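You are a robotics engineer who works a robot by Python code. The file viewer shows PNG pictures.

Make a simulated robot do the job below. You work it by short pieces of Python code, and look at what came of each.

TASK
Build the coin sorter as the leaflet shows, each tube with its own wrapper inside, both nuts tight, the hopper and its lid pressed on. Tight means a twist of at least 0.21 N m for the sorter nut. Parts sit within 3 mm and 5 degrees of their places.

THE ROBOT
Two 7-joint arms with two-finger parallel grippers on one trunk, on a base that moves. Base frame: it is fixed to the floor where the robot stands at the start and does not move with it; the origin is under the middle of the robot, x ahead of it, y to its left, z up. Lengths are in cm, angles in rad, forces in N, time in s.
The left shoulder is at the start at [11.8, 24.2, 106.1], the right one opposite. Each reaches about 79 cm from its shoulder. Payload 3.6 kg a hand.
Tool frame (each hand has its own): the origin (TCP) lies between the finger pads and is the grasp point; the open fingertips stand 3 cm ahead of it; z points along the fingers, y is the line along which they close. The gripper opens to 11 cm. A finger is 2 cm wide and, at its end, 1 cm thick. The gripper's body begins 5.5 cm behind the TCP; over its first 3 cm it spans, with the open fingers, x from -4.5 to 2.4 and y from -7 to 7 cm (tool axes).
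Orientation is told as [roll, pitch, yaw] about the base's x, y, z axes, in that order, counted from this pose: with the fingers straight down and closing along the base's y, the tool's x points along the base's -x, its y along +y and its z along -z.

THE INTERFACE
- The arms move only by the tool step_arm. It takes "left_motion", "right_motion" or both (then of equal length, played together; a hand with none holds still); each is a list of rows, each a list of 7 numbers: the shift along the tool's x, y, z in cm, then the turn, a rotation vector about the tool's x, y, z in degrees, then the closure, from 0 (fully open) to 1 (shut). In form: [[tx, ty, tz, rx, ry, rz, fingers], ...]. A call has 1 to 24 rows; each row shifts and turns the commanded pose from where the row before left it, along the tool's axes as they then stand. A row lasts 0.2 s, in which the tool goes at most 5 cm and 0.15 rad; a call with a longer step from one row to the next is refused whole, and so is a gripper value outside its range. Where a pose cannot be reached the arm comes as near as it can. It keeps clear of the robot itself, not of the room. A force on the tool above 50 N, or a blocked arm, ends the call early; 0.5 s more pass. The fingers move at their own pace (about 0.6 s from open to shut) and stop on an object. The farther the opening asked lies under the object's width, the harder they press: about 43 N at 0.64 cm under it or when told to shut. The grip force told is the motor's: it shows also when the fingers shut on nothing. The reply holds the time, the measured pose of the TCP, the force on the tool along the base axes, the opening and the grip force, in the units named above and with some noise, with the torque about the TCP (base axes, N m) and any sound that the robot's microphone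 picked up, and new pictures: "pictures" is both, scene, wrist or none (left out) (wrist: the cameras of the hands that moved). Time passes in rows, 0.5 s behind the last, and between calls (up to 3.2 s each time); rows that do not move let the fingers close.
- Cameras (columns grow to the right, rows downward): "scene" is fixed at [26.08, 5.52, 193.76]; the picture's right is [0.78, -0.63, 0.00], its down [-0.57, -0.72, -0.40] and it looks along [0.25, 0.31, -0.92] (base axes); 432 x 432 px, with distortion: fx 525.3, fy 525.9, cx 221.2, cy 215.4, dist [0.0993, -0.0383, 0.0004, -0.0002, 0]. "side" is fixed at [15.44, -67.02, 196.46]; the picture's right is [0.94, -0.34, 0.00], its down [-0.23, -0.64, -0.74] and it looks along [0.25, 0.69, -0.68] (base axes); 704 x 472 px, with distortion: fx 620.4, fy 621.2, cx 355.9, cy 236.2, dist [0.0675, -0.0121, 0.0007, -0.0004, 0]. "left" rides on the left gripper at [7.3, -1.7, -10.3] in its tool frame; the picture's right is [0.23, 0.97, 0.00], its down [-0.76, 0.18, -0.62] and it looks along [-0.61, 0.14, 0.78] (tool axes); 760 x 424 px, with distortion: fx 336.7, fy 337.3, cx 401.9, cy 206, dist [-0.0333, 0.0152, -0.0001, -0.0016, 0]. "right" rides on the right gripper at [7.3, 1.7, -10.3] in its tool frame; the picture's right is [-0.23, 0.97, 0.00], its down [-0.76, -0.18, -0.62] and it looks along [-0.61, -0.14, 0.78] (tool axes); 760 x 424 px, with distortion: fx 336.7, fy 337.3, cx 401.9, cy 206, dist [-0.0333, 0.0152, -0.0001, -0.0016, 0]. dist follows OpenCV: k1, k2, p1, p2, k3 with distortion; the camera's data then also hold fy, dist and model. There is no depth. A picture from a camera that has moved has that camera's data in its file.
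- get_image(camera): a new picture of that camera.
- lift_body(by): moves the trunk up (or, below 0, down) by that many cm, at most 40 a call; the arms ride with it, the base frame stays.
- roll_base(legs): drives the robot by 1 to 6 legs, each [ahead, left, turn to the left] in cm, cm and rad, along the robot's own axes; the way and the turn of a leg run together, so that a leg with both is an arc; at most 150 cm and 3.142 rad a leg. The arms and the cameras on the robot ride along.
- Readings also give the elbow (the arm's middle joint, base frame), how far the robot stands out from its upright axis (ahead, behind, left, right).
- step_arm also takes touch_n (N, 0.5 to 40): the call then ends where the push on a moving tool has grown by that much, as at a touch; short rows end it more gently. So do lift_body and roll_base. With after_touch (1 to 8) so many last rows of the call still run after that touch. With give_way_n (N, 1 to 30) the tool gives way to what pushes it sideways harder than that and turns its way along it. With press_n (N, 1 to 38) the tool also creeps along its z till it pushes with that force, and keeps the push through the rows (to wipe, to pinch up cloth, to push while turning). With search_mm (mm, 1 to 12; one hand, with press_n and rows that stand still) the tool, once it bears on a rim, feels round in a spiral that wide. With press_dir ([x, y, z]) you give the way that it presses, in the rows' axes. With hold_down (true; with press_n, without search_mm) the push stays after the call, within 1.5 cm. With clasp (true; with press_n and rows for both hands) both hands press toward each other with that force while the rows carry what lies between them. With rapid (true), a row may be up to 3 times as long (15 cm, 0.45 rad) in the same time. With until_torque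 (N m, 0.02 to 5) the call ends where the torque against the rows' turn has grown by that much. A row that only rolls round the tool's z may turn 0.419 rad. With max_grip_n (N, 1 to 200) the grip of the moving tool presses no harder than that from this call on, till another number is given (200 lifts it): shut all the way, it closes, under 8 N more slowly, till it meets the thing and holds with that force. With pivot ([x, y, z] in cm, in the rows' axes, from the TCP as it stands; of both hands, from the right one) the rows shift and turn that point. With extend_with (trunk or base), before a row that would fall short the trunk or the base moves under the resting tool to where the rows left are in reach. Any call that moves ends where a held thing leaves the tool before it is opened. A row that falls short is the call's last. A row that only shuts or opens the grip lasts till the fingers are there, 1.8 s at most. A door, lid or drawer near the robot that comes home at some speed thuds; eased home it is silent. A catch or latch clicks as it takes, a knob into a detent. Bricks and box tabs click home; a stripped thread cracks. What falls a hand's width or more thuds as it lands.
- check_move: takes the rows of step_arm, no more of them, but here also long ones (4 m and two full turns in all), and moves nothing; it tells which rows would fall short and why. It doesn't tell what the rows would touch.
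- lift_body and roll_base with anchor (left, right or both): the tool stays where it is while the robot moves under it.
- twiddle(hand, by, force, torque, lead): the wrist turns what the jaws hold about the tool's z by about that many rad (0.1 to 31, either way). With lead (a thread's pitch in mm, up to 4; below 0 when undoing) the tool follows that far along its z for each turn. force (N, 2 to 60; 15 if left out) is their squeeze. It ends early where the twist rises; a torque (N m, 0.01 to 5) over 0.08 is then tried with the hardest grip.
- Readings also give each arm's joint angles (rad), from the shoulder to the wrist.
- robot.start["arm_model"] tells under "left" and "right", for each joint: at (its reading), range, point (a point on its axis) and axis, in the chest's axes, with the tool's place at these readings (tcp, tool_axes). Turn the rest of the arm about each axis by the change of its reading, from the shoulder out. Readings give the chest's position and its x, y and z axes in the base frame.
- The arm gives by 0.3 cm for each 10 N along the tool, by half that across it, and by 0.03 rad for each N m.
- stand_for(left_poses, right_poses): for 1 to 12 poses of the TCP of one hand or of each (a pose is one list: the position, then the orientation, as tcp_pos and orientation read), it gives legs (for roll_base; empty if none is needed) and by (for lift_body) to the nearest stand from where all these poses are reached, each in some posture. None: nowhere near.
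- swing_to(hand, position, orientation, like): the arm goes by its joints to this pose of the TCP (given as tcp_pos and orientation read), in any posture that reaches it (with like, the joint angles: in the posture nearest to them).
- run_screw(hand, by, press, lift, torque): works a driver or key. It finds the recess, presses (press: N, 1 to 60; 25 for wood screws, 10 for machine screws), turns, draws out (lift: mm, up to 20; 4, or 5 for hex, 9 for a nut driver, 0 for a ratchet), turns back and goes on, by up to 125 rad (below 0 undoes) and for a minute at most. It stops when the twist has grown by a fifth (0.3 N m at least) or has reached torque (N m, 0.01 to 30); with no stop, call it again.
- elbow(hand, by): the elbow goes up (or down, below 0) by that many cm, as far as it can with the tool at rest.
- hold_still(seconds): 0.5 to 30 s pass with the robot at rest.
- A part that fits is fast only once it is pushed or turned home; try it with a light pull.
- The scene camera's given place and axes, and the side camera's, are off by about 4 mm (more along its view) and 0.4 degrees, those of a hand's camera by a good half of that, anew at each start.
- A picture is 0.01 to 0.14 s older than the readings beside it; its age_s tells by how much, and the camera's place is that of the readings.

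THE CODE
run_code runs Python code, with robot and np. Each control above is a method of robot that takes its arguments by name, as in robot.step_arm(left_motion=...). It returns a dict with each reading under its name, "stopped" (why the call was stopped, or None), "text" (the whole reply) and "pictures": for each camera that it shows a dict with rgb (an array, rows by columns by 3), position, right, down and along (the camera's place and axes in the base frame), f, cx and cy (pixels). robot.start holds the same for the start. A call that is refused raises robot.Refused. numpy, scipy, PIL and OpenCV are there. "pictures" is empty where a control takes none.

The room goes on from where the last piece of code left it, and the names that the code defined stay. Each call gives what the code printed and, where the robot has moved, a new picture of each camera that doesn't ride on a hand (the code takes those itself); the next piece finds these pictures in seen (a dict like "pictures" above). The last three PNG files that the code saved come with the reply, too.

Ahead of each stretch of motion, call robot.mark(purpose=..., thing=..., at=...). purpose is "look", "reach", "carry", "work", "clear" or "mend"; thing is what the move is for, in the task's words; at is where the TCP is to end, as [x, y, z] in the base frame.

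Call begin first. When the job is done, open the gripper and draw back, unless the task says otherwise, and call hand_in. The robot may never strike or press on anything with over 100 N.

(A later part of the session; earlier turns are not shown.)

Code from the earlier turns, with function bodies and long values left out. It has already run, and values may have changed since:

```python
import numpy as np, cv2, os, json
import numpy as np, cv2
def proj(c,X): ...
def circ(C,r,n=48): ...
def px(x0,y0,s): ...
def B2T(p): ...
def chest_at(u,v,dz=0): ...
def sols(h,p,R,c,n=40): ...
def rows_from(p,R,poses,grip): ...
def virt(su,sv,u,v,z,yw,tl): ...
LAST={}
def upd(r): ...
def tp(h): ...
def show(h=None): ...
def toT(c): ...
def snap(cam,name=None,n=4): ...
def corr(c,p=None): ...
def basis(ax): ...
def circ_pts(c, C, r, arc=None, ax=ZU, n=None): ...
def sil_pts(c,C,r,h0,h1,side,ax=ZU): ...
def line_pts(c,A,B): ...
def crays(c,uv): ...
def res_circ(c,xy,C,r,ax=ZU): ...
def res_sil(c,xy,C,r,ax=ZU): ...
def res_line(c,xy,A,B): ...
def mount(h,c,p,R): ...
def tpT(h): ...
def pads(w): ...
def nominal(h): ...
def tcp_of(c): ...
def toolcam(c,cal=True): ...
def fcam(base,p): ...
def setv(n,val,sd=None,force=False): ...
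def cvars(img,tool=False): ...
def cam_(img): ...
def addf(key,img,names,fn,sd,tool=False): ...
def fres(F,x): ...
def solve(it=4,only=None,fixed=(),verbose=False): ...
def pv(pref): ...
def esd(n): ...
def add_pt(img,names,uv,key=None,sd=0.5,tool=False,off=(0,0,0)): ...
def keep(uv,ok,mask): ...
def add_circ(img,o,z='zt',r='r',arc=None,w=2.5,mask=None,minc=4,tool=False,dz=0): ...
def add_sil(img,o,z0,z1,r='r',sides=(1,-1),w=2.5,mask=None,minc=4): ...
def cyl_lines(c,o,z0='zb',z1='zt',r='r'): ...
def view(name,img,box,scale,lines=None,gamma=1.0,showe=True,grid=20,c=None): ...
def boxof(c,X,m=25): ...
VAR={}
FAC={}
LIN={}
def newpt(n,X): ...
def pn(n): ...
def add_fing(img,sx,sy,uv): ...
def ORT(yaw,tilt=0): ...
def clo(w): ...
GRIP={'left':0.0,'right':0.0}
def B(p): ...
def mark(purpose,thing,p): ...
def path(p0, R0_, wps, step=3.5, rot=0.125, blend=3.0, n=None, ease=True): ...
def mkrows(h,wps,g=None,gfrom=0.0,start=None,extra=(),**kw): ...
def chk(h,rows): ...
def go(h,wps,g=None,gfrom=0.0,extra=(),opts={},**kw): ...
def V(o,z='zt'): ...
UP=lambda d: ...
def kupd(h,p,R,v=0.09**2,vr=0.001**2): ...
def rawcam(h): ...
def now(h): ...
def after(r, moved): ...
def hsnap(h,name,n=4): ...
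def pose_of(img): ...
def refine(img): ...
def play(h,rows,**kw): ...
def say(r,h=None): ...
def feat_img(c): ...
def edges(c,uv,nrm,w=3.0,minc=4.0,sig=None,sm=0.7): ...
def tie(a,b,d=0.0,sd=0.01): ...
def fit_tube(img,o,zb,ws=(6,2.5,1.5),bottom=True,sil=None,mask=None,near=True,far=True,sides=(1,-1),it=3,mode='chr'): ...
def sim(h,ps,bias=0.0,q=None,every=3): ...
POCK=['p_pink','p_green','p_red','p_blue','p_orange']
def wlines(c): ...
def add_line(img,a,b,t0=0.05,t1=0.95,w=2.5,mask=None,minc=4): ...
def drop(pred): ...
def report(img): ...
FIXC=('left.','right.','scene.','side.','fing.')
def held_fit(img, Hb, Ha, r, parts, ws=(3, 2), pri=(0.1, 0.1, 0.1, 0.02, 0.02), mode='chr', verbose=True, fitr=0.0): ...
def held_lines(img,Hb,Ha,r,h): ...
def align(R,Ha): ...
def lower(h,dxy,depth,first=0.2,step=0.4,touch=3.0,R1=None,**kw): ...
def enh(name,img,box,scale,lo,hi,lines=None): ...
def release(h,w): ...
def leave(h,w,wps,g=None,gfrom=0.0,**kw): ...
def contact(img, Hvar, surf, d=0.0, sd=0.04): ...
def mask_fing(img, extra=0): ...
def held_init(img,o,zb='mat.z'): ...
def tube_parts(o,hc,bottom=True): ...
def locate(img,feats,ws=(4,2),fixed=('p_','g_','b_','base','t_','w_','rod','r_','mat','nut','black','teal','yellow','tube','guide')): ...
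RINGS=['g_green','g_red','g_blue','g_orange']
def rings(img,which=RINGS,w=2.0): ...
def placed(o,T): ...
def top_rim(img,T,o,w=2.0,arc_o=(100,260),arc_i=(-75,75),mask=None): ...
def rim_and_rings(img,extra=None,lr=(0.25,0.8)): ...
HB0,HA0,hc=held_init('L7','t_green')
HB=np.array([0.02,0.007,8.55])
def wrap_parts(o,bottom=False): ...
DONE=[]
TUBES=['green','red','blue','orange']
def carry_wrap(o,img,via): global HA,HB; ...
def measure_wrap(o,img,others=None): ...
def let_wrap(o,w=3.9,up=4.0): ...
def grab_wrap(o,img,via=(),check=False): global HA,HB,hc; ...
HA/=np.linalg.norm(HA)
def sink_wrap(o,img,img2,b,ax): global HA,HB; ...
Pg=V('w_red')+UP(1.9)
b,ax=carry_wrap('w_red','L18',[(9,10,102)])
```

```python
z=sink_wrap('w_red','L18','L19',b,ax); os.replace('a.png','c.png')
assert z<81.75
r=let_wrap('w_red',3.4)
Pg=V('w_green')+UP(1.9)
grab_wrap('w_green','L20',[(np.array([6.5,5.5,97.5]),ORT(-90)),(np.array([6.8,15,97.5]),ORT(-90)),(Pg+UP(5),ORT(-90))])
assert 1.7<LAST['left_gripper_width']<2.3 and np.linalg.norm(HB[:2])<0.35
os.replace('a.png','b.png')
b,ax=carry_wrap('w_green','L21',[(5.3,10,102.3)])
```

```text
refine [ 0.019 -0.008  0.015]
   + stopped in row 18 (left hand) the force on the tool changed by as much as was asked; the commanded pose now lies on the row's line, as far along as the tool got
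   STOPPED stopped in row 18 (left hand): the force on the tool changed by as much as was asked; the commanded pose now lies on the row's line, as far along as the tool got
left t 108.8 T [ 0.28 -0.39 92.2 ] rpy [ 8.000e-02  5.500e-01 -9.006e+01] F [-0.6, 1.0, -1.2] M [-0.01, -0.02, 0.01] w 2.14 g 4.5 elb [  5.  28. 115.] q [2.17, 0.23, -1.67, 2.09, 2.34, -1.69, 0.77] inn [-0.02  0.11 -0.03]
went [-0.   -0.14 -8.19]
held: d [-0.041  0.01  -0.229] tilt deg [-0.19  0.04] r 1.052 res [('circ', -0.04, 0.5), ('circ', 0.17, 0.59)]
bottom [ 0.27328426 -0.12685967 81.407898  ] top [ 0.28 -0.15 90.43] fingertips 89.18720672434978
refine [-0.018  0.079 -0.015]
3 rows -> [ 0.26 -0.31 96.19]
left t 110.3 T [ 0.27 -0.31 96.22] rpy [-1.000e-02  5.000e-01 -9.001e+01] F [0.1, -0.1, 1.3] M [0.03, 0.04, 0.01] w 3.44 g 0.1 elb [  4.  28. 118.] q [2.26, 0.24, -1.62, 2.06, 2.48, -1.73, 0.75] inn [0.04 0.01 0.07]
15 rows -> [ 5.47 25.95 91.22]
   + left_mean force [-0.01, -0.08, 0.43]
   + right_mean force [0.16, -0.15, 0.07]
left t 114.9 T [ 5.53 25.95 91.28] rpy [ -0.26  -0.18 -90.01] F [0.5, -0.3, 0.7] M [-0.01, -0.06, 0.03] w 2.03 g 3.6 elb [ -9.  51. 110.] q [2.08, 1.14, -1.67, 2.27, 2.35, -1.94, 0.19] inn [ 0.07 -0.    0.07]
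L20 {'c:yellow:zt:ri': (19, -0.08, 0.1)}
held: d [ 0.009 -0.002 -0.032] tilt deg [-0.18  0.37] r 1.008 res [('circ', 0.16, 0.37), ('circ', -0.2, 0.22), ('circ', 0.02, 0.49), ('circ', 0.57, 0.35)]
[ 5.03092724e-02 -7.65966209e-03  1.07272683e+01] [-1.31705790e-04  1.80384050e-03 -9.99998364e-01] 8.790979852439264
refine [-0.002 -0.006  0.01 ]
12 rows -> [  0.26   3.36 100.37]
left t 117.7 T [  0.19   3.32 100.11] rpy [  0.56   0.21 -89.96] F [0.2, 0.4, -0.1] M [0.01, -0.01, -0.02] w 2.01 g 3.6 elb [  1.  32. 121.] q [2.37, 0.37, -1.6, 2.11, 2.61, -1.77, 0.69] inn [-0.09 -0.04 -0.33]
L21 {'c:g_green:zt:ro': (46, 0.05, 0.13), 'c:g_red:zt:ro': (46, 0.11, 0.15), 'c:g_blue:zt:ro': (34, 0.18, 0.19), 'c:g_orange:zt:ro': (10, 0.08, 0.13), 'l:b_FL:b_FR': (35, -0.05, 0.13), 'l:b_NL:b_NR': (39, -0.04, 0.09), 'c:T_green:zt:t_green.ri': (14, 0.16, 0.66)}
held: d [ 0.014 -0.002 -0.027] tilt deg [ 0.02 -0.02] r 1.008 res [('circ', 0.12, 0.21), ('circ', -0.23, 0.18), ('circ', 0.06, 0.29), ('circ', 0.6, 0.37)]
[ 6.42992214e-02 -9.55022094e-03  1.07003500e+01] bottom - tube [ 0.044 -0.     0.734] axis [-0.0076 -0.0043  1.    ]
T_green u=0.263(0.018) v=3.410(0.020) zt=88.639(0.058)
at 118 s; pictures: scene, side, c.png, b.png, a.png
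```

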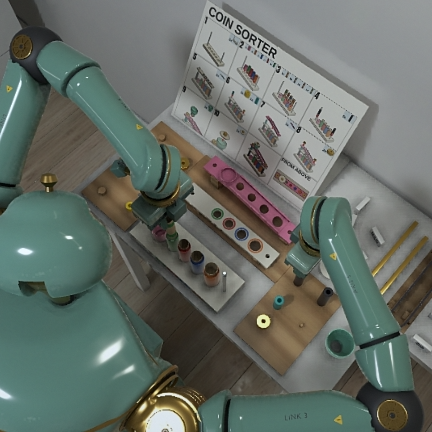

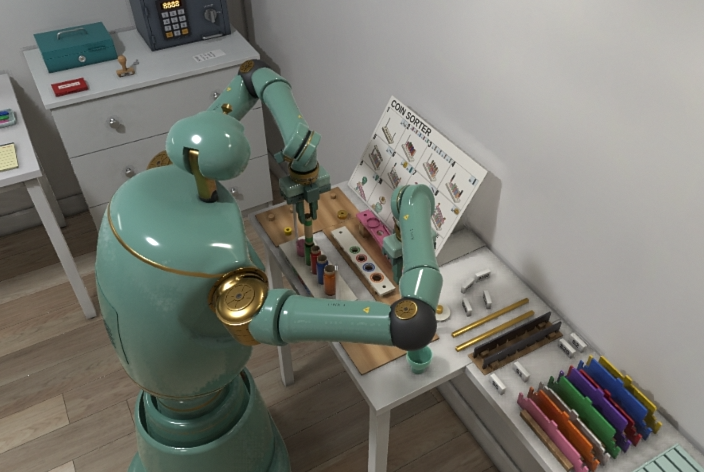

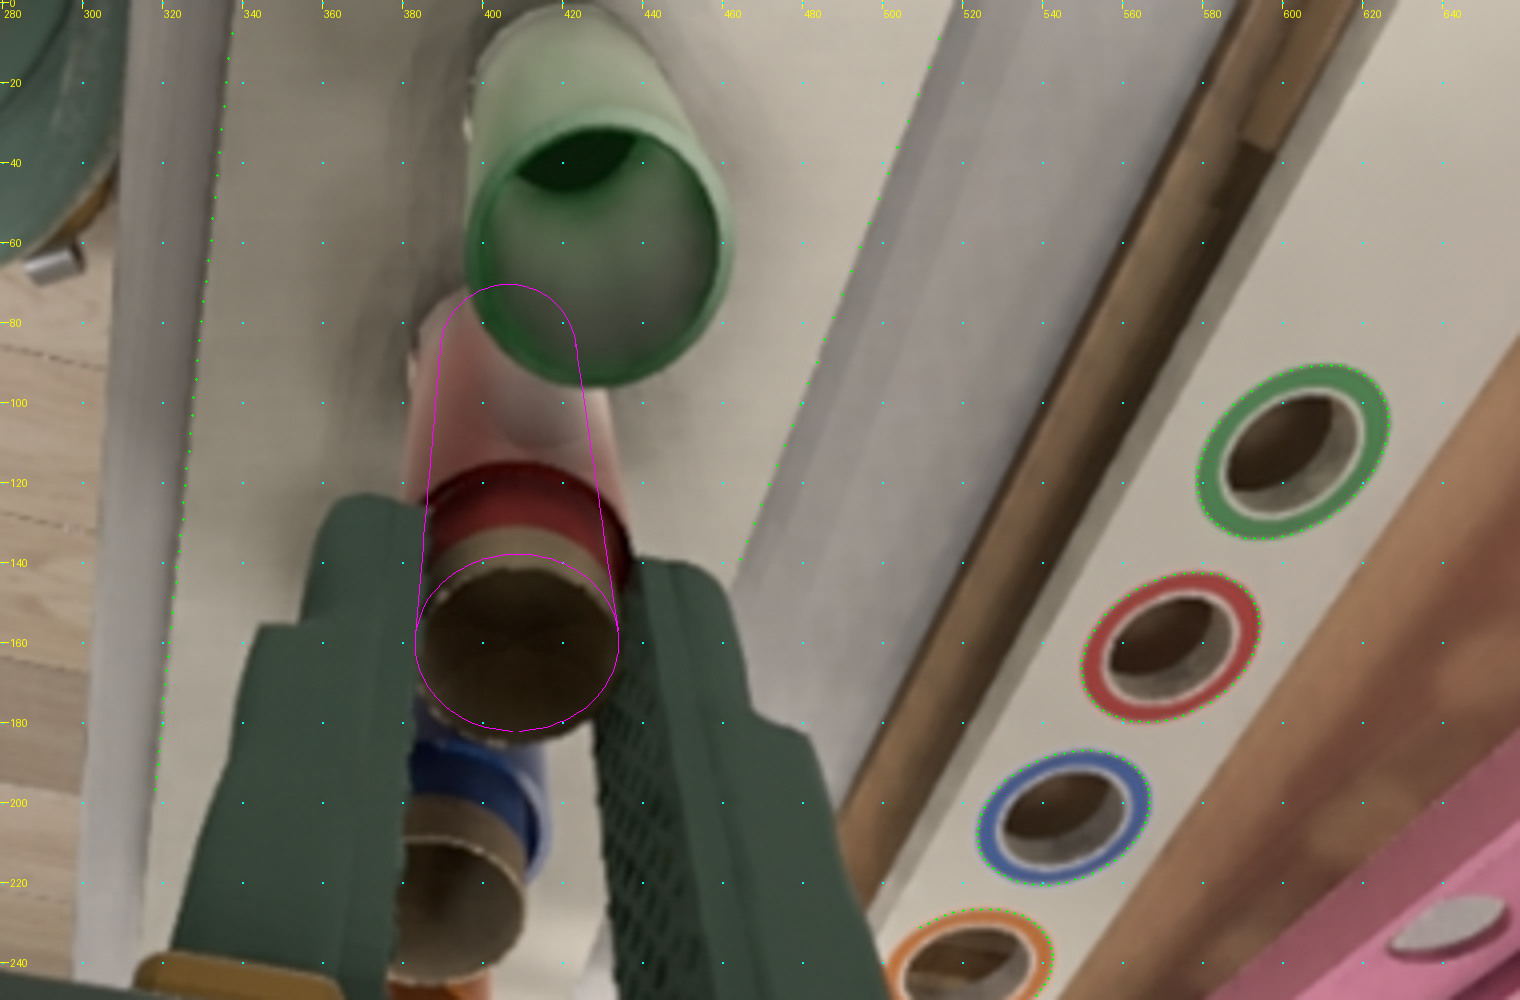

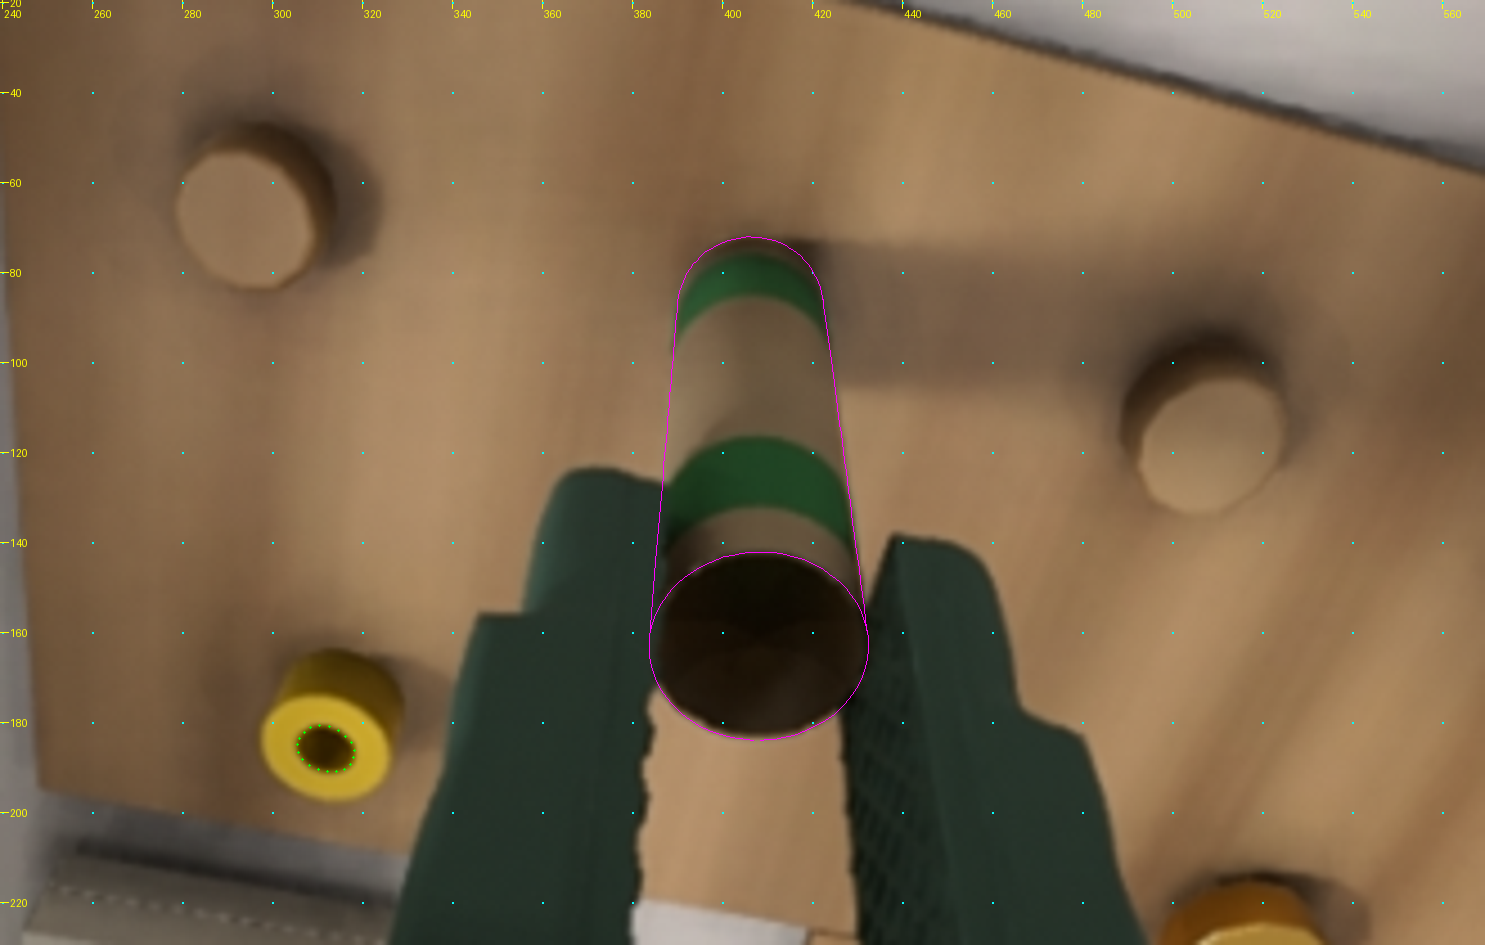

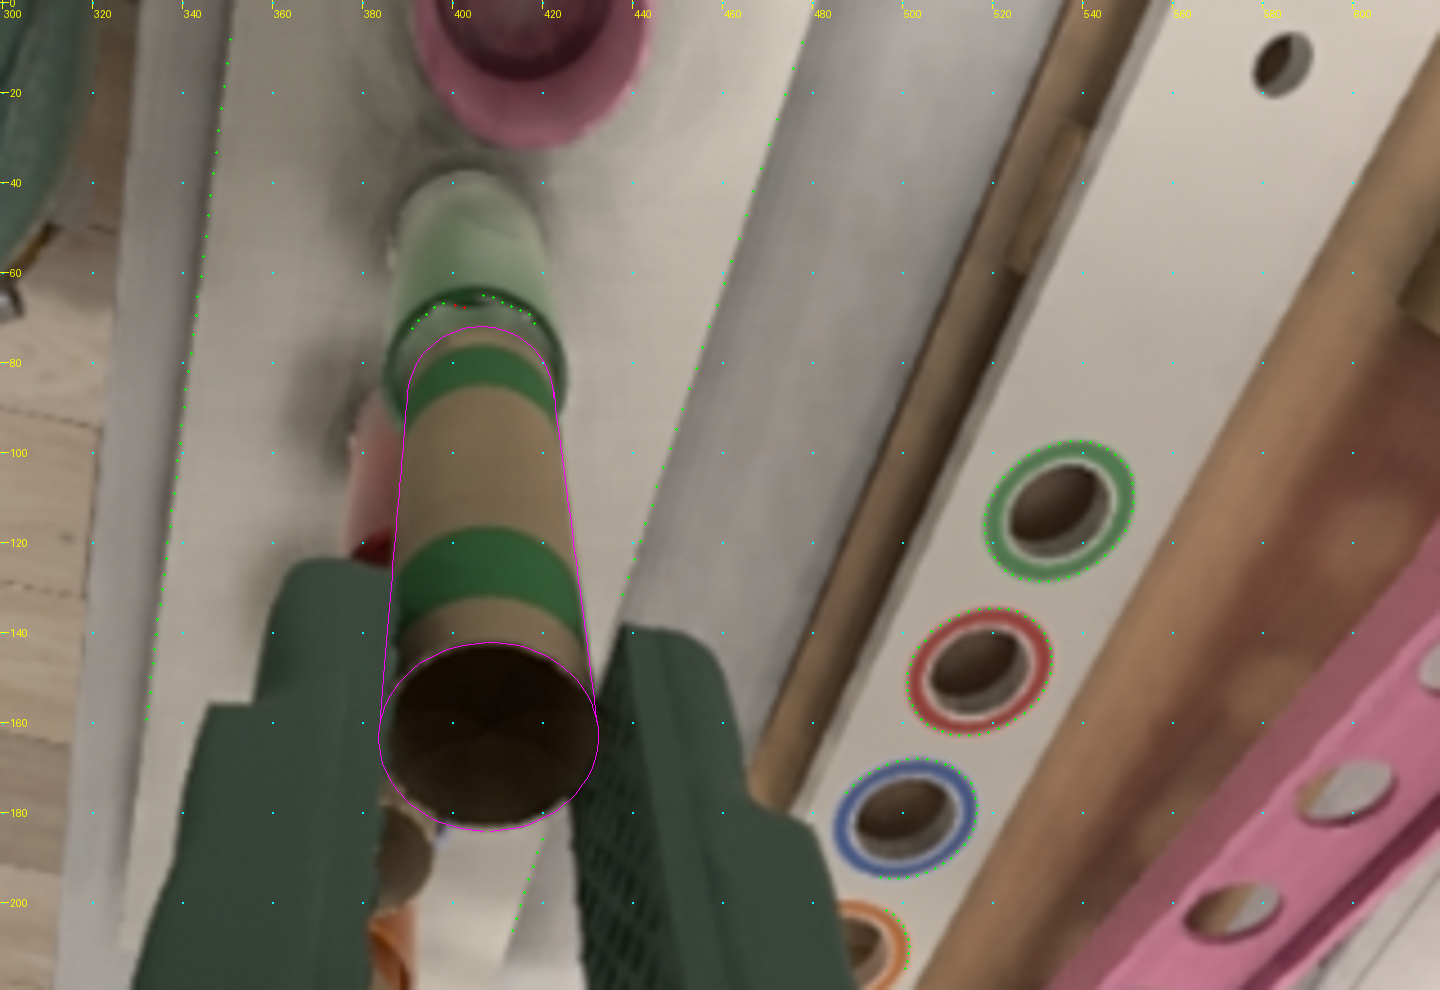

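```python
o='w_green'; T='T_green'; refine('L21'); HB,HA=b+np.array([-0.02,0,0.03]),ax; p,R=now('left'); R1=align(R,HA); d=V(T)-(p+R1@HB); print(d)
r=lower('left',d[:2],(p+R@HB)[2]-81.3,first=0.3,step=0.45,touch=2.5,R1=R1)
img2='L22'; hsnap('left',img2); rim_and_rings(img2,lr=(0.15,0.9))
b,ax=held_fit(img2,HB,HA,VAR[o+'.r'],wrap_parts(o)[2:],pri=(0.1,0.1,0.2,0.005,0.005),ws=(3,2))
p,R=pose_of(img2); print('bottom',p+R@HB,'top',(p+R@(b+hc*ax)).round(2),'fingertips',p[2]-3)
view('a.png',img2,(280,0,660,250),4,lines=held_lines(img2,HB,HA,VAR[o+'.r'],hc),gamma=0.8); refine(img2)
```

```text
refine [ 0.031 -0.018 -0.034]
[ 0.0369885   0.06630365 -0.70348032]
   + stopped in row 19 (left hand) the force on the tool changed by as much as was asked; the commanded pose now lies on the row's line, as far along as the tool got
   STOPPED stopped in row 19 (left hand): the force on the tool changed by as much as was asked; the commanded pose now lies on the row's line, as far along as the tool got
left t 122.3 T [ 0.23  3.37 92.16] rpy [  0.09  -0.2  -89.87] F [0.4, 0.2, 1.1] M [0.03, -0.03, 0.0] w 2.01 g 4.0 elb [  4.  32. 115.] q [2.18, 0.36, -1.68, 2.2, 2.33, -1.68, 0.74] inn [-0.09 -0.04 -0.33]
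went [ 0.01  0.07 -7.92]
held: d [-0.024  0.013 -0.024] tilt deg [-0.34 -0.01] r 1.008 res [('circ', -0.15, 0.4), ('circ', 0.24, 0.46)]
bottom [ 0.21545254  3.44358521 81.44611448] top [ 0.23  3.5  90.26] fingertips 89.17655449601149
refine [-0.016  0.059  0.019]
at 122 s; pictures: scene, side, a.png
```

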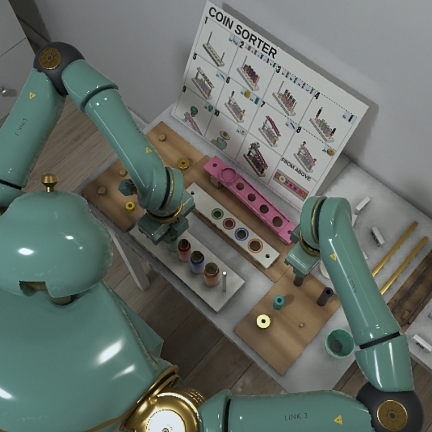

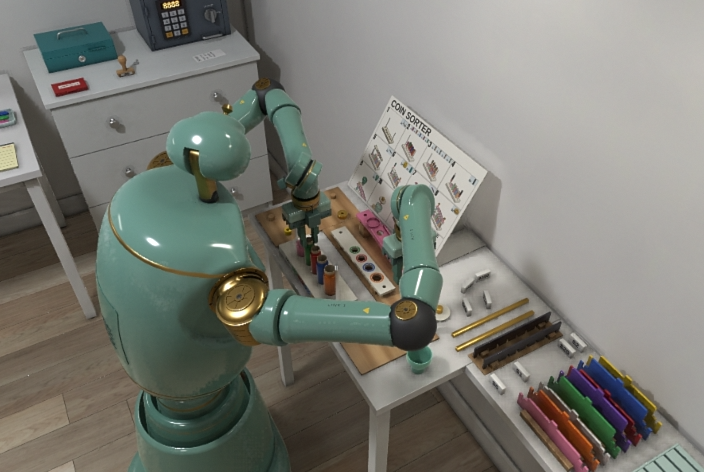

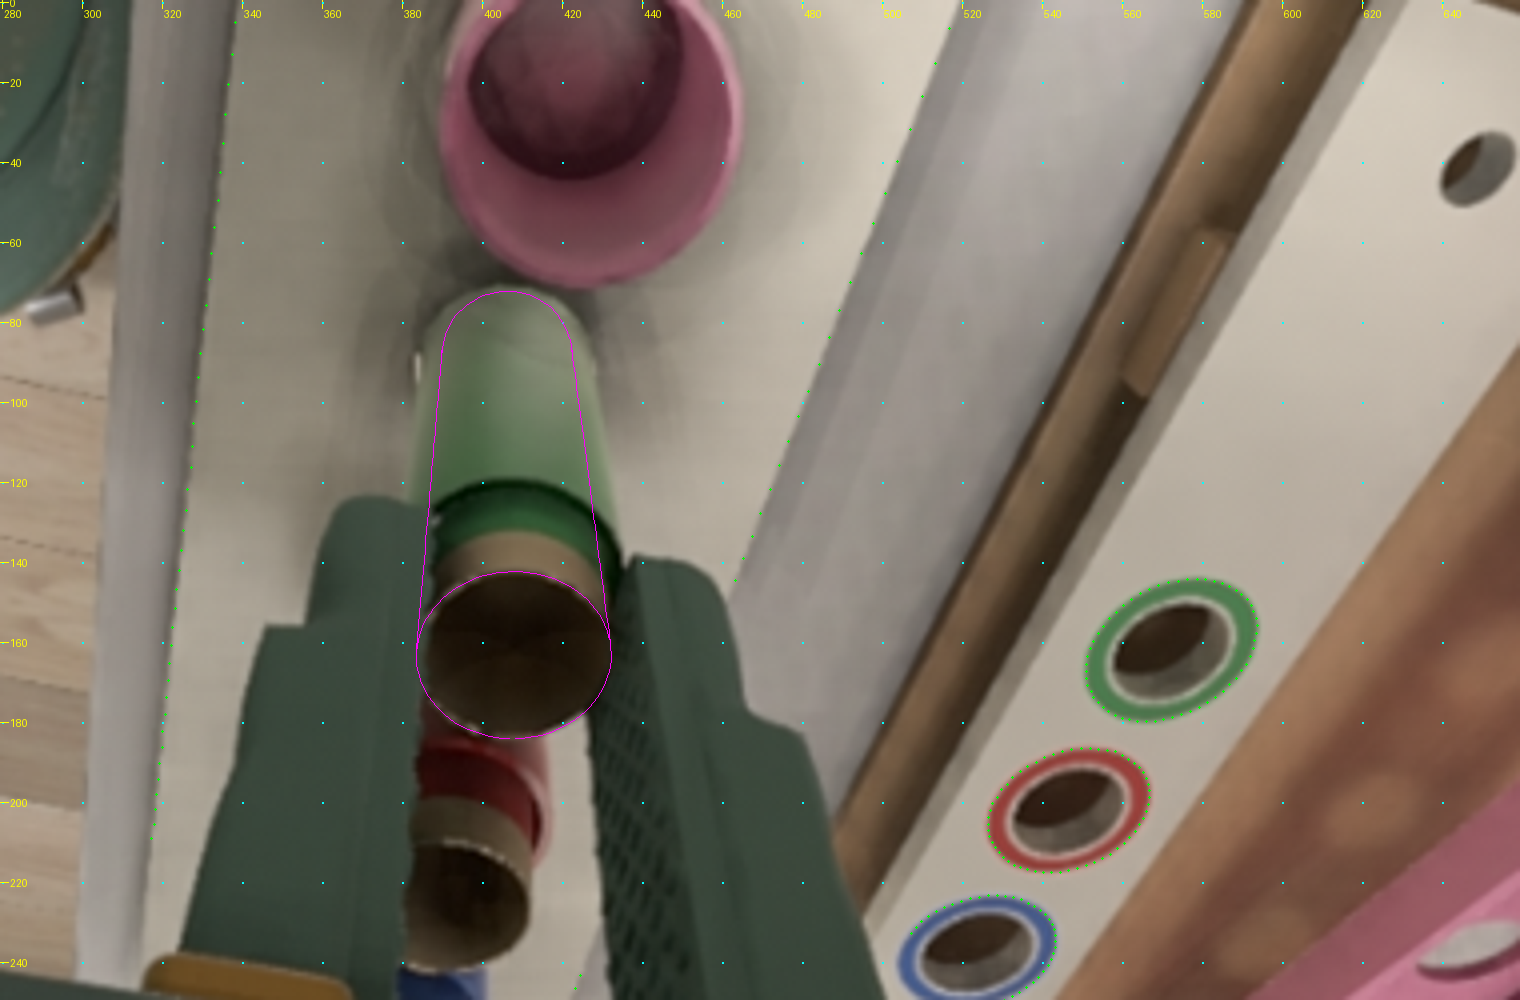

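```python
DONE.append('w_green'); p,R=now('left'); Pk=np.array([0.5,25,104.])
mark('clear','green wrapper',Pk)
r=leave('left',3.4,[(p+UP(10),R),(np.array([0.4,14,104.]),ORT(-90,8)),(Pk,ORT(-90,20))],g=clo(5.5),gfrom=0.5,blend=4)
hsnap('left','L23')
c=cam_('L23'); view('a.png','L23',(200,0,620,280),3.6,lines=wlines(c),gamma=0.8)
```

```text
11 rows -> [  0.5  25.  104. ]
left t 125.4 T [  0.55  25.   104.12] rpy [ -0.31 -20.23 -90.26] F [0.7, -0.1, 0.2] M [0.01, 0.0, -0.04] w 5.54 g 0.1 elb [-15.  53. 111.] q [2.29, 1.31, -1.43, 2.26, 2.86, -1.98, 0.15] inn [0.07 0.   0.15]
at 125 s; pictures: scene, side, a.png
```

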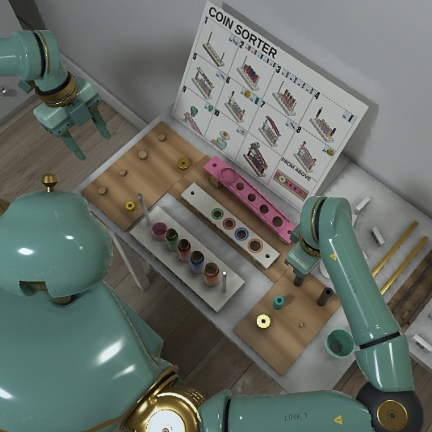

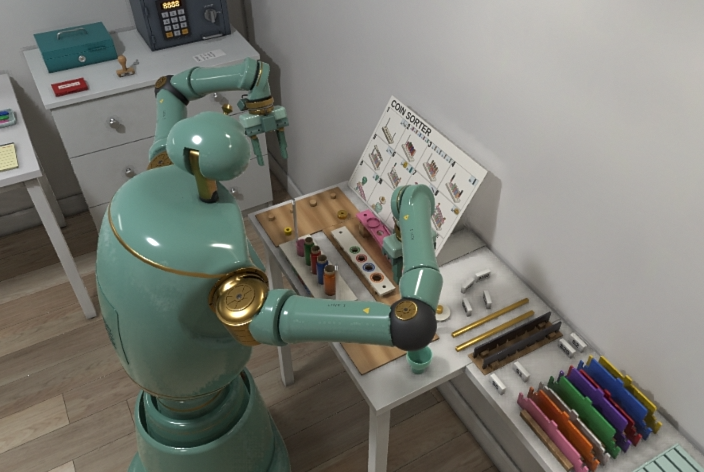

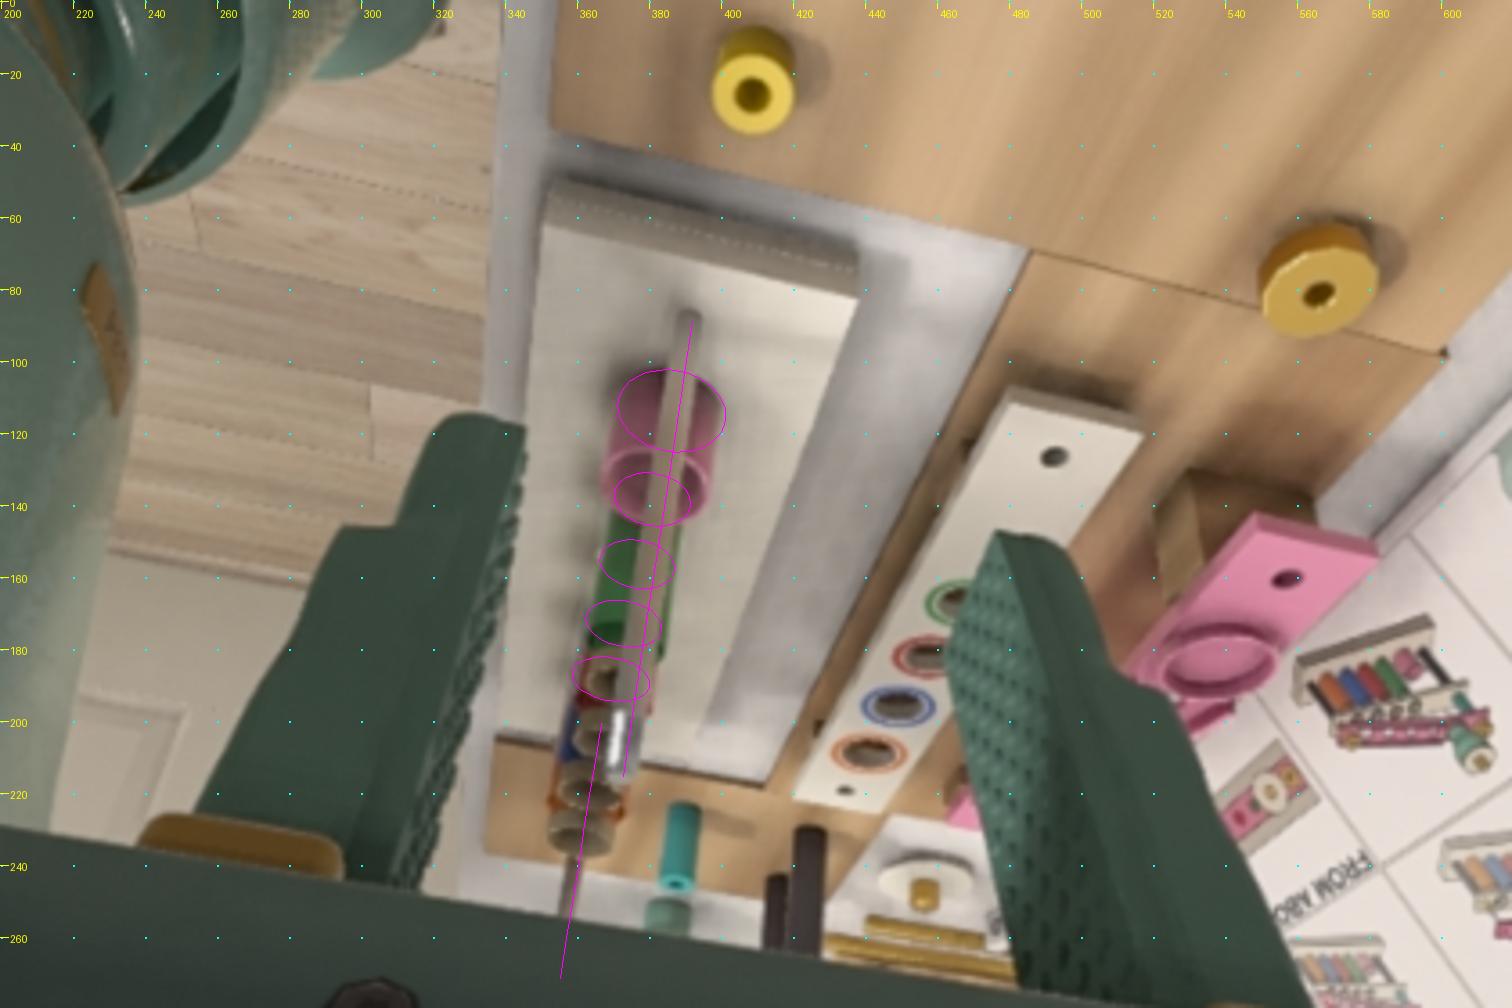

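```python
f=px(200,0,3.6)
for n,XY in dict(nut1=(1319,293),b_FL=(859,297),b_NL=(543,225),r_L=(1287,579)).items(): add_pt('L23',pn(n),f(*XY),sd=0.7)
for w in (3,1.5): add_circ('L23','g_L',w=w); add_circ('L23','yellow',r='ri',w=w); rings('L23',RINGS[2:],w); solve(2,only=lambda k:k[0]=='L23',fixed=FIXC+('g_','b_','yellow','nut','r_'))
solve(2)
off=np.mean([V('p_'+c)-V('g_'+c) for c in TUBES],0); print(off,[np.round(V('p_'+c)-V('g_'+c),3) for c in TUBES])
print('rods from plate',V('g_L')+off,V('g_R')+off)
for o,g in [('rodL','g_L'),('rodR','g_R')]:
    setv(o+'.u',(V(g)+off)[0]); setv(o+'.v',(V(g)+off)[1]); setv(o+'.zt',VAR[o+'_top.zt'])
setv('rod.r',0.36)
RODV=[('L2','rodL',85,95),('L6','rodL',83,90),('L7','rodL',82.6,85),('L23','rodL',85,95),('L0','rodL',84,95),('L10','rodL',82.7,85),('R7','rodL',84.3,86),('L4','rodR',88.5,90),('L5','rodR',87,89),('L13','rodR',88,91),('R15','rodR',83,88)]
for w in (2,1.5):
    for im,o,z0,z1 in RODV: add_sil(im,o,z0,z1,r='rod.r',w=w,mask=mask_fing(im),minc=5)
    solve(2)
for im,o,_,_ in RODV: print(im,{k[1]:(len(F['r']),round(float(np.median(F['r'])),2),round(float(F['r'].std()),2)) for k,F in FAC.items() if k[0]==im and k[1].startswith('s:rod')})
[pv(k) for k in ['rodL','rodR','rod','g_L','g_R']]
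def rod_lines(c,o): return [proj(c,circ(V(o),VAR['rod.r']))]+[sil_pts(c,V(o,0),VAR['rod.r'],82.3,VAR[o+'.zt'],s)[0] for s in (1,-1)]
view('a.png','L2',(145,60,225,120),16,lines=rod_lines(cam_('L2'),'rodL'),gamma=0.8)
view('b.png','L23',(350,170,400,230),18,lines=rod_lines(cam_('L23'),'rodL'),gamma=0.8)
view('c.png','L12',(360,160,430,210),16,lines=rod_lines(cam_('L12'),'rodR'),gamma=0.8)
```

```text
[-12.16907286   1.8378587   -0.22107742] [array([-12.162,   1.84 ,  -0.24 ]), array([-12.173,   1.845,  -0.221]), array([-12.171,   1.832,  -0.211]), array([-12.171,   1.835,  -0.213])]
rods from plate [ 0.21438145 11.31024545 82.24902619] [  0.2211032  -11.676417    82.25088305]
L2 {'s:rodL:rod.r:1': (38, 0.25, 0.14), 's:rodL:rod.r:-1': (37, 0.38, 0.11)}
L6 {'s:rodL:rod.r:1': (38, -0.05, 0.14), 's:rodL:rod.r:-1': (33, 0.1, 0.58)}
L7 {'s:rodL:rod.r:1': (15, 0.09, 0.2), 's:rodL:rod.r:-1': (12, -0.0, 0.37)}
L23 {'s:rodL:rod.r:1': (40, 0.26, 0.14), 's:rodL:rod.r:-1': (40, 0.16, 0.33)}
L0 {'s:rodL:rod.r:1': (30, -0.24, 0.75), 's:rodL:rod.r:-1': (29, -0.08, 0.29)}
L10 {'s:rodL:rod.r:1': (5, 0.06, 0.05), 's:rodL:rod.r:-1': (3, -0.23, 0.07)}
R7 {'s:rodL:rod.r:1': (13, 0.05, 0.77), 's:rodL:rod.r:-1': (12, 0.11, 0.18)}
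L4 {'s:rodR:rod.r:1': (9, -1.39, 0.83), 's:rodR:rod.r:-1': (9, -0.21, 0.47)}
L5 {'s:rodR:rod.r:1': (13, 0.05, 0.54), 's:rodR:rod.r:-1': (14, -0.23, 0.46)}
L13 {'s:rodR:rod.r:1': (20, -0.25, 0.6), 's:rodR:rod.r:-1': (20, -0.4, 0.58)}
R15 {'s:rodR:rod.r:1': (21, 0.42, 0.26), 's:rodR:rod.r:-1': (14, 0.03, 0.33)}
rodL u=0.204(0.017) v=11.322(0.021) zt=97.592(9.000)
rodR u=0.235(0.021) v=-11.728(0.053) zt=94.417(9.000)
rod r=0.392(0.002)
g_L u=12.379(0.018) v=9.474(0.019) zt=82.467(0.053) r=0.450(0.003)
g_R u=12.386(0.021) v=-13.508(0.022) zt=82.470(0.054) r=0.447(0.005)
at 125 s; pictures: a.png, b.png, c.png
```

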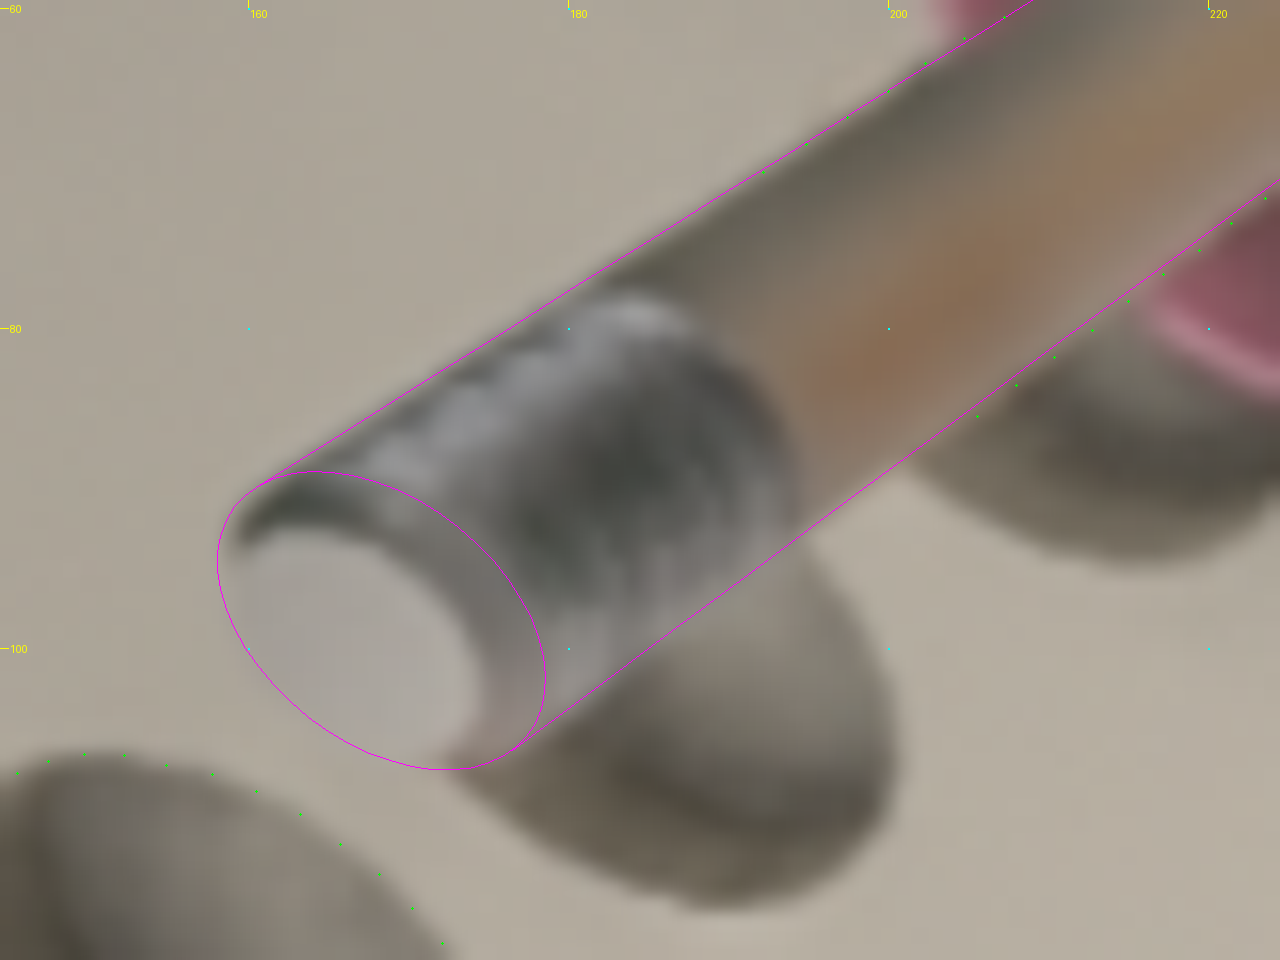

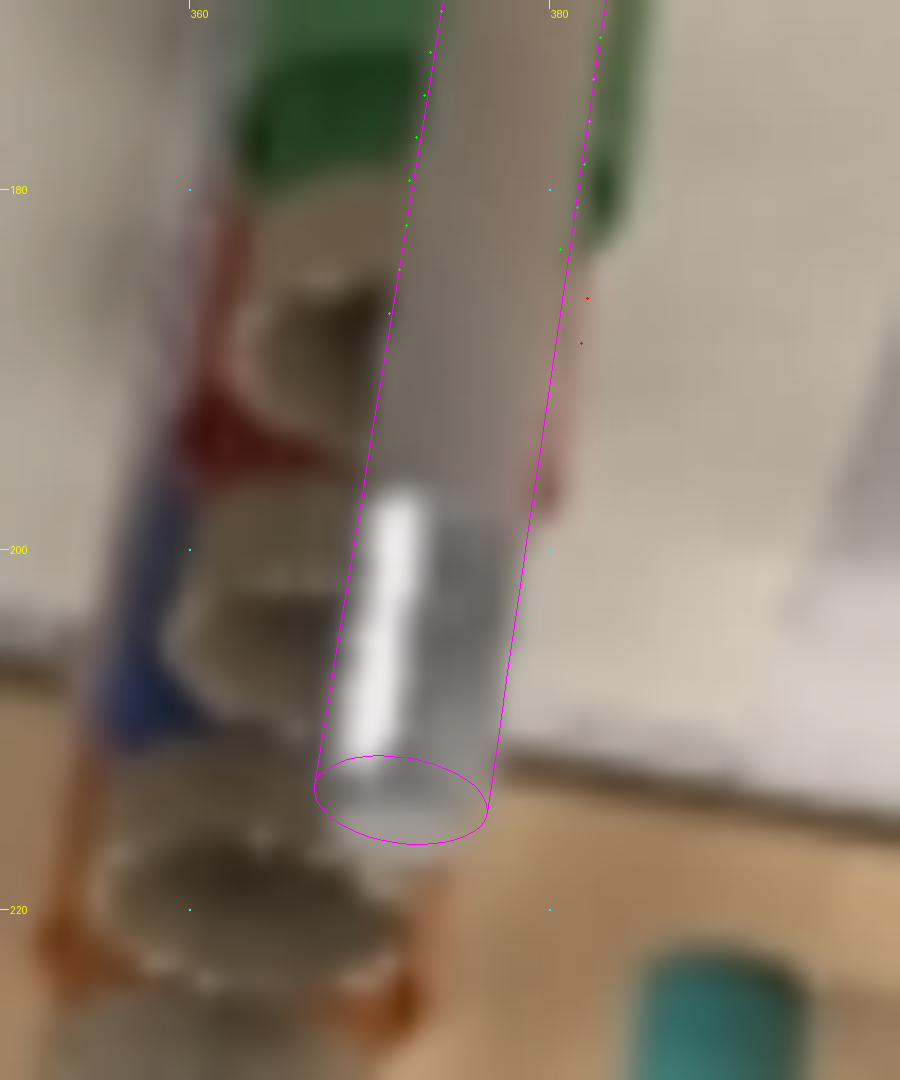

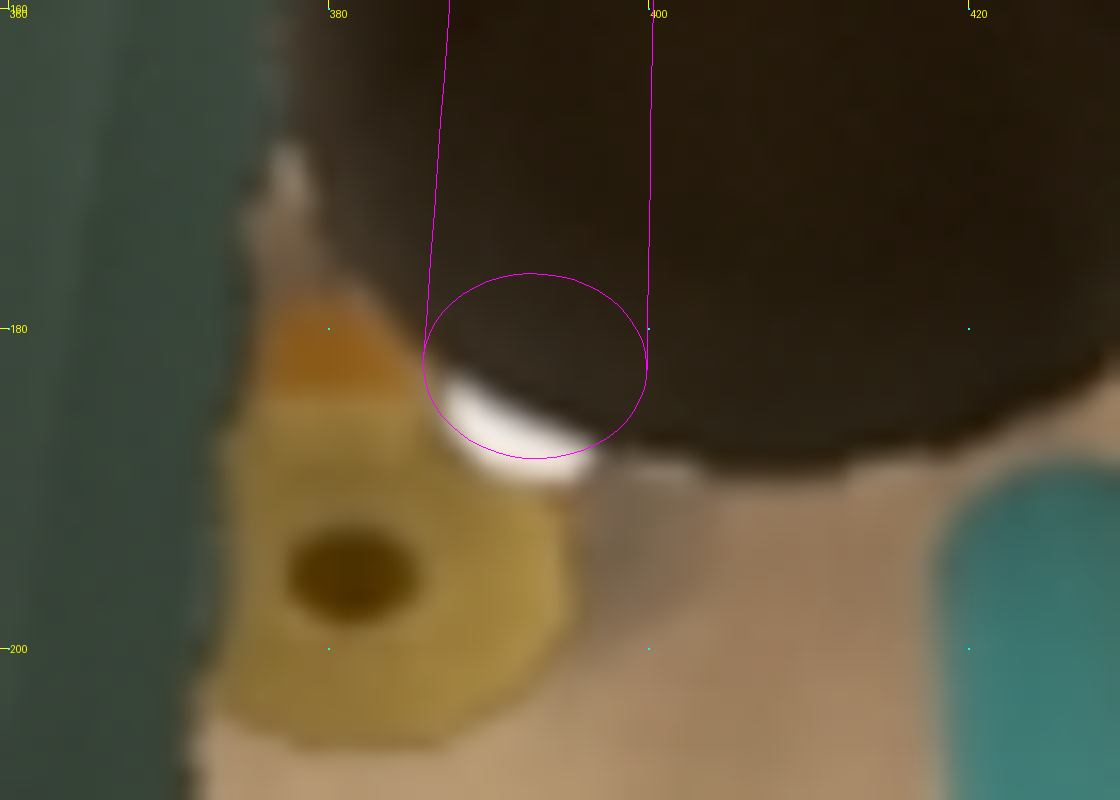

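```python
setv('rod.rt',0.29); VAR['rodL.zt']=97.72; VAR['rodR.zt']=94.68
setv('rod.r',0.4,0.005,force=True)
for w in (2.5,1.5): add_circ('L2','rodL',r='rod.rt',w=w,arc=(-100,100)); solve(2)
add_pt('L23',pn('rodL'),(371.6,215.6),sd=0.7)
add_circ('L12','rodR',r='rod.rt',w=2,arc=(130,215))
LIN['rods']=({'rodL.v':1,'rodR.v':-1,'g_L.v':-1,'g_R.v':1},0,0.01)
drop(lambda k:k[1] in('pt:rodL_top.u','pt:rodL_bot.u','pt:rodR_top.u','pt:rodR_bot.u') or k[0]=='L4' and 'rod' in k[1])
for k in [k for k in LIN if isinstance(k,tuple) and k[0].startswith('rod')]: del LIN[k]
solve(3); [pv(k) for k in ['rodL','rodR','rod','black1','base','mat']]
def wlines(c):
    L=[proj(c,circ(V(n),VAR[n+'.r'])) for n in POCK if (V(n)-c['position'])@c['along']>2]
    return L
refine('R15')
Pg=V('black1')+UP(2.0); mark('reach','black spacer',Pg)
r=go('right',[(Pg,ORT(90))],extra=[GRIP['right'],1.0],step=2.2)
hsnap('right','R16')
c=cam_('R16'); view('a.png','R16',(260,0,620,240),4.2,lines=cyl_lines(c,'black1','mat.z'))
```

```text
rodL u=0.206(0.017) v=11.319(0.020) zt=97.726(0.057)
rodR u=0.226(0.018) v=-11.670(0.025) zt=94.752(0.064)
rod r=0.396(0.002) rt=0.291(0.006)
black1 u=12.897(0.024) v=-22.026(0.027) zt=88.696(0.056) r=0.948(0.005) ri=0.437(0.005)
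base z=82.253(0.053) floor=81.144(0.055)
mat z=80.518(0.058)
refine [-0.035 -0.089 -0.016]
7 rows -> [ 12.9  -22.03  90.7 ]
   + left_mean force [-0.26, -0.01, -0.01]
   + right_mean force [-0.01, 0.09, 0.26]
right t 128.4 T [ 12.91 -22.03  90.72] rpy [-0.11  0.1  89.82] F [-1.2, -0.1, 2.0] M [-0.01, 0.04, -0.02] w 1.93 g 11.3 elb [ -3. -46. 109.] q [2.0, 0.86, -1.62, 1.96, -2.09, 1.93, 2.05] inn [ 0.02 -0.    0.04]
at 128 s; pictures: scene, side, a.png
```

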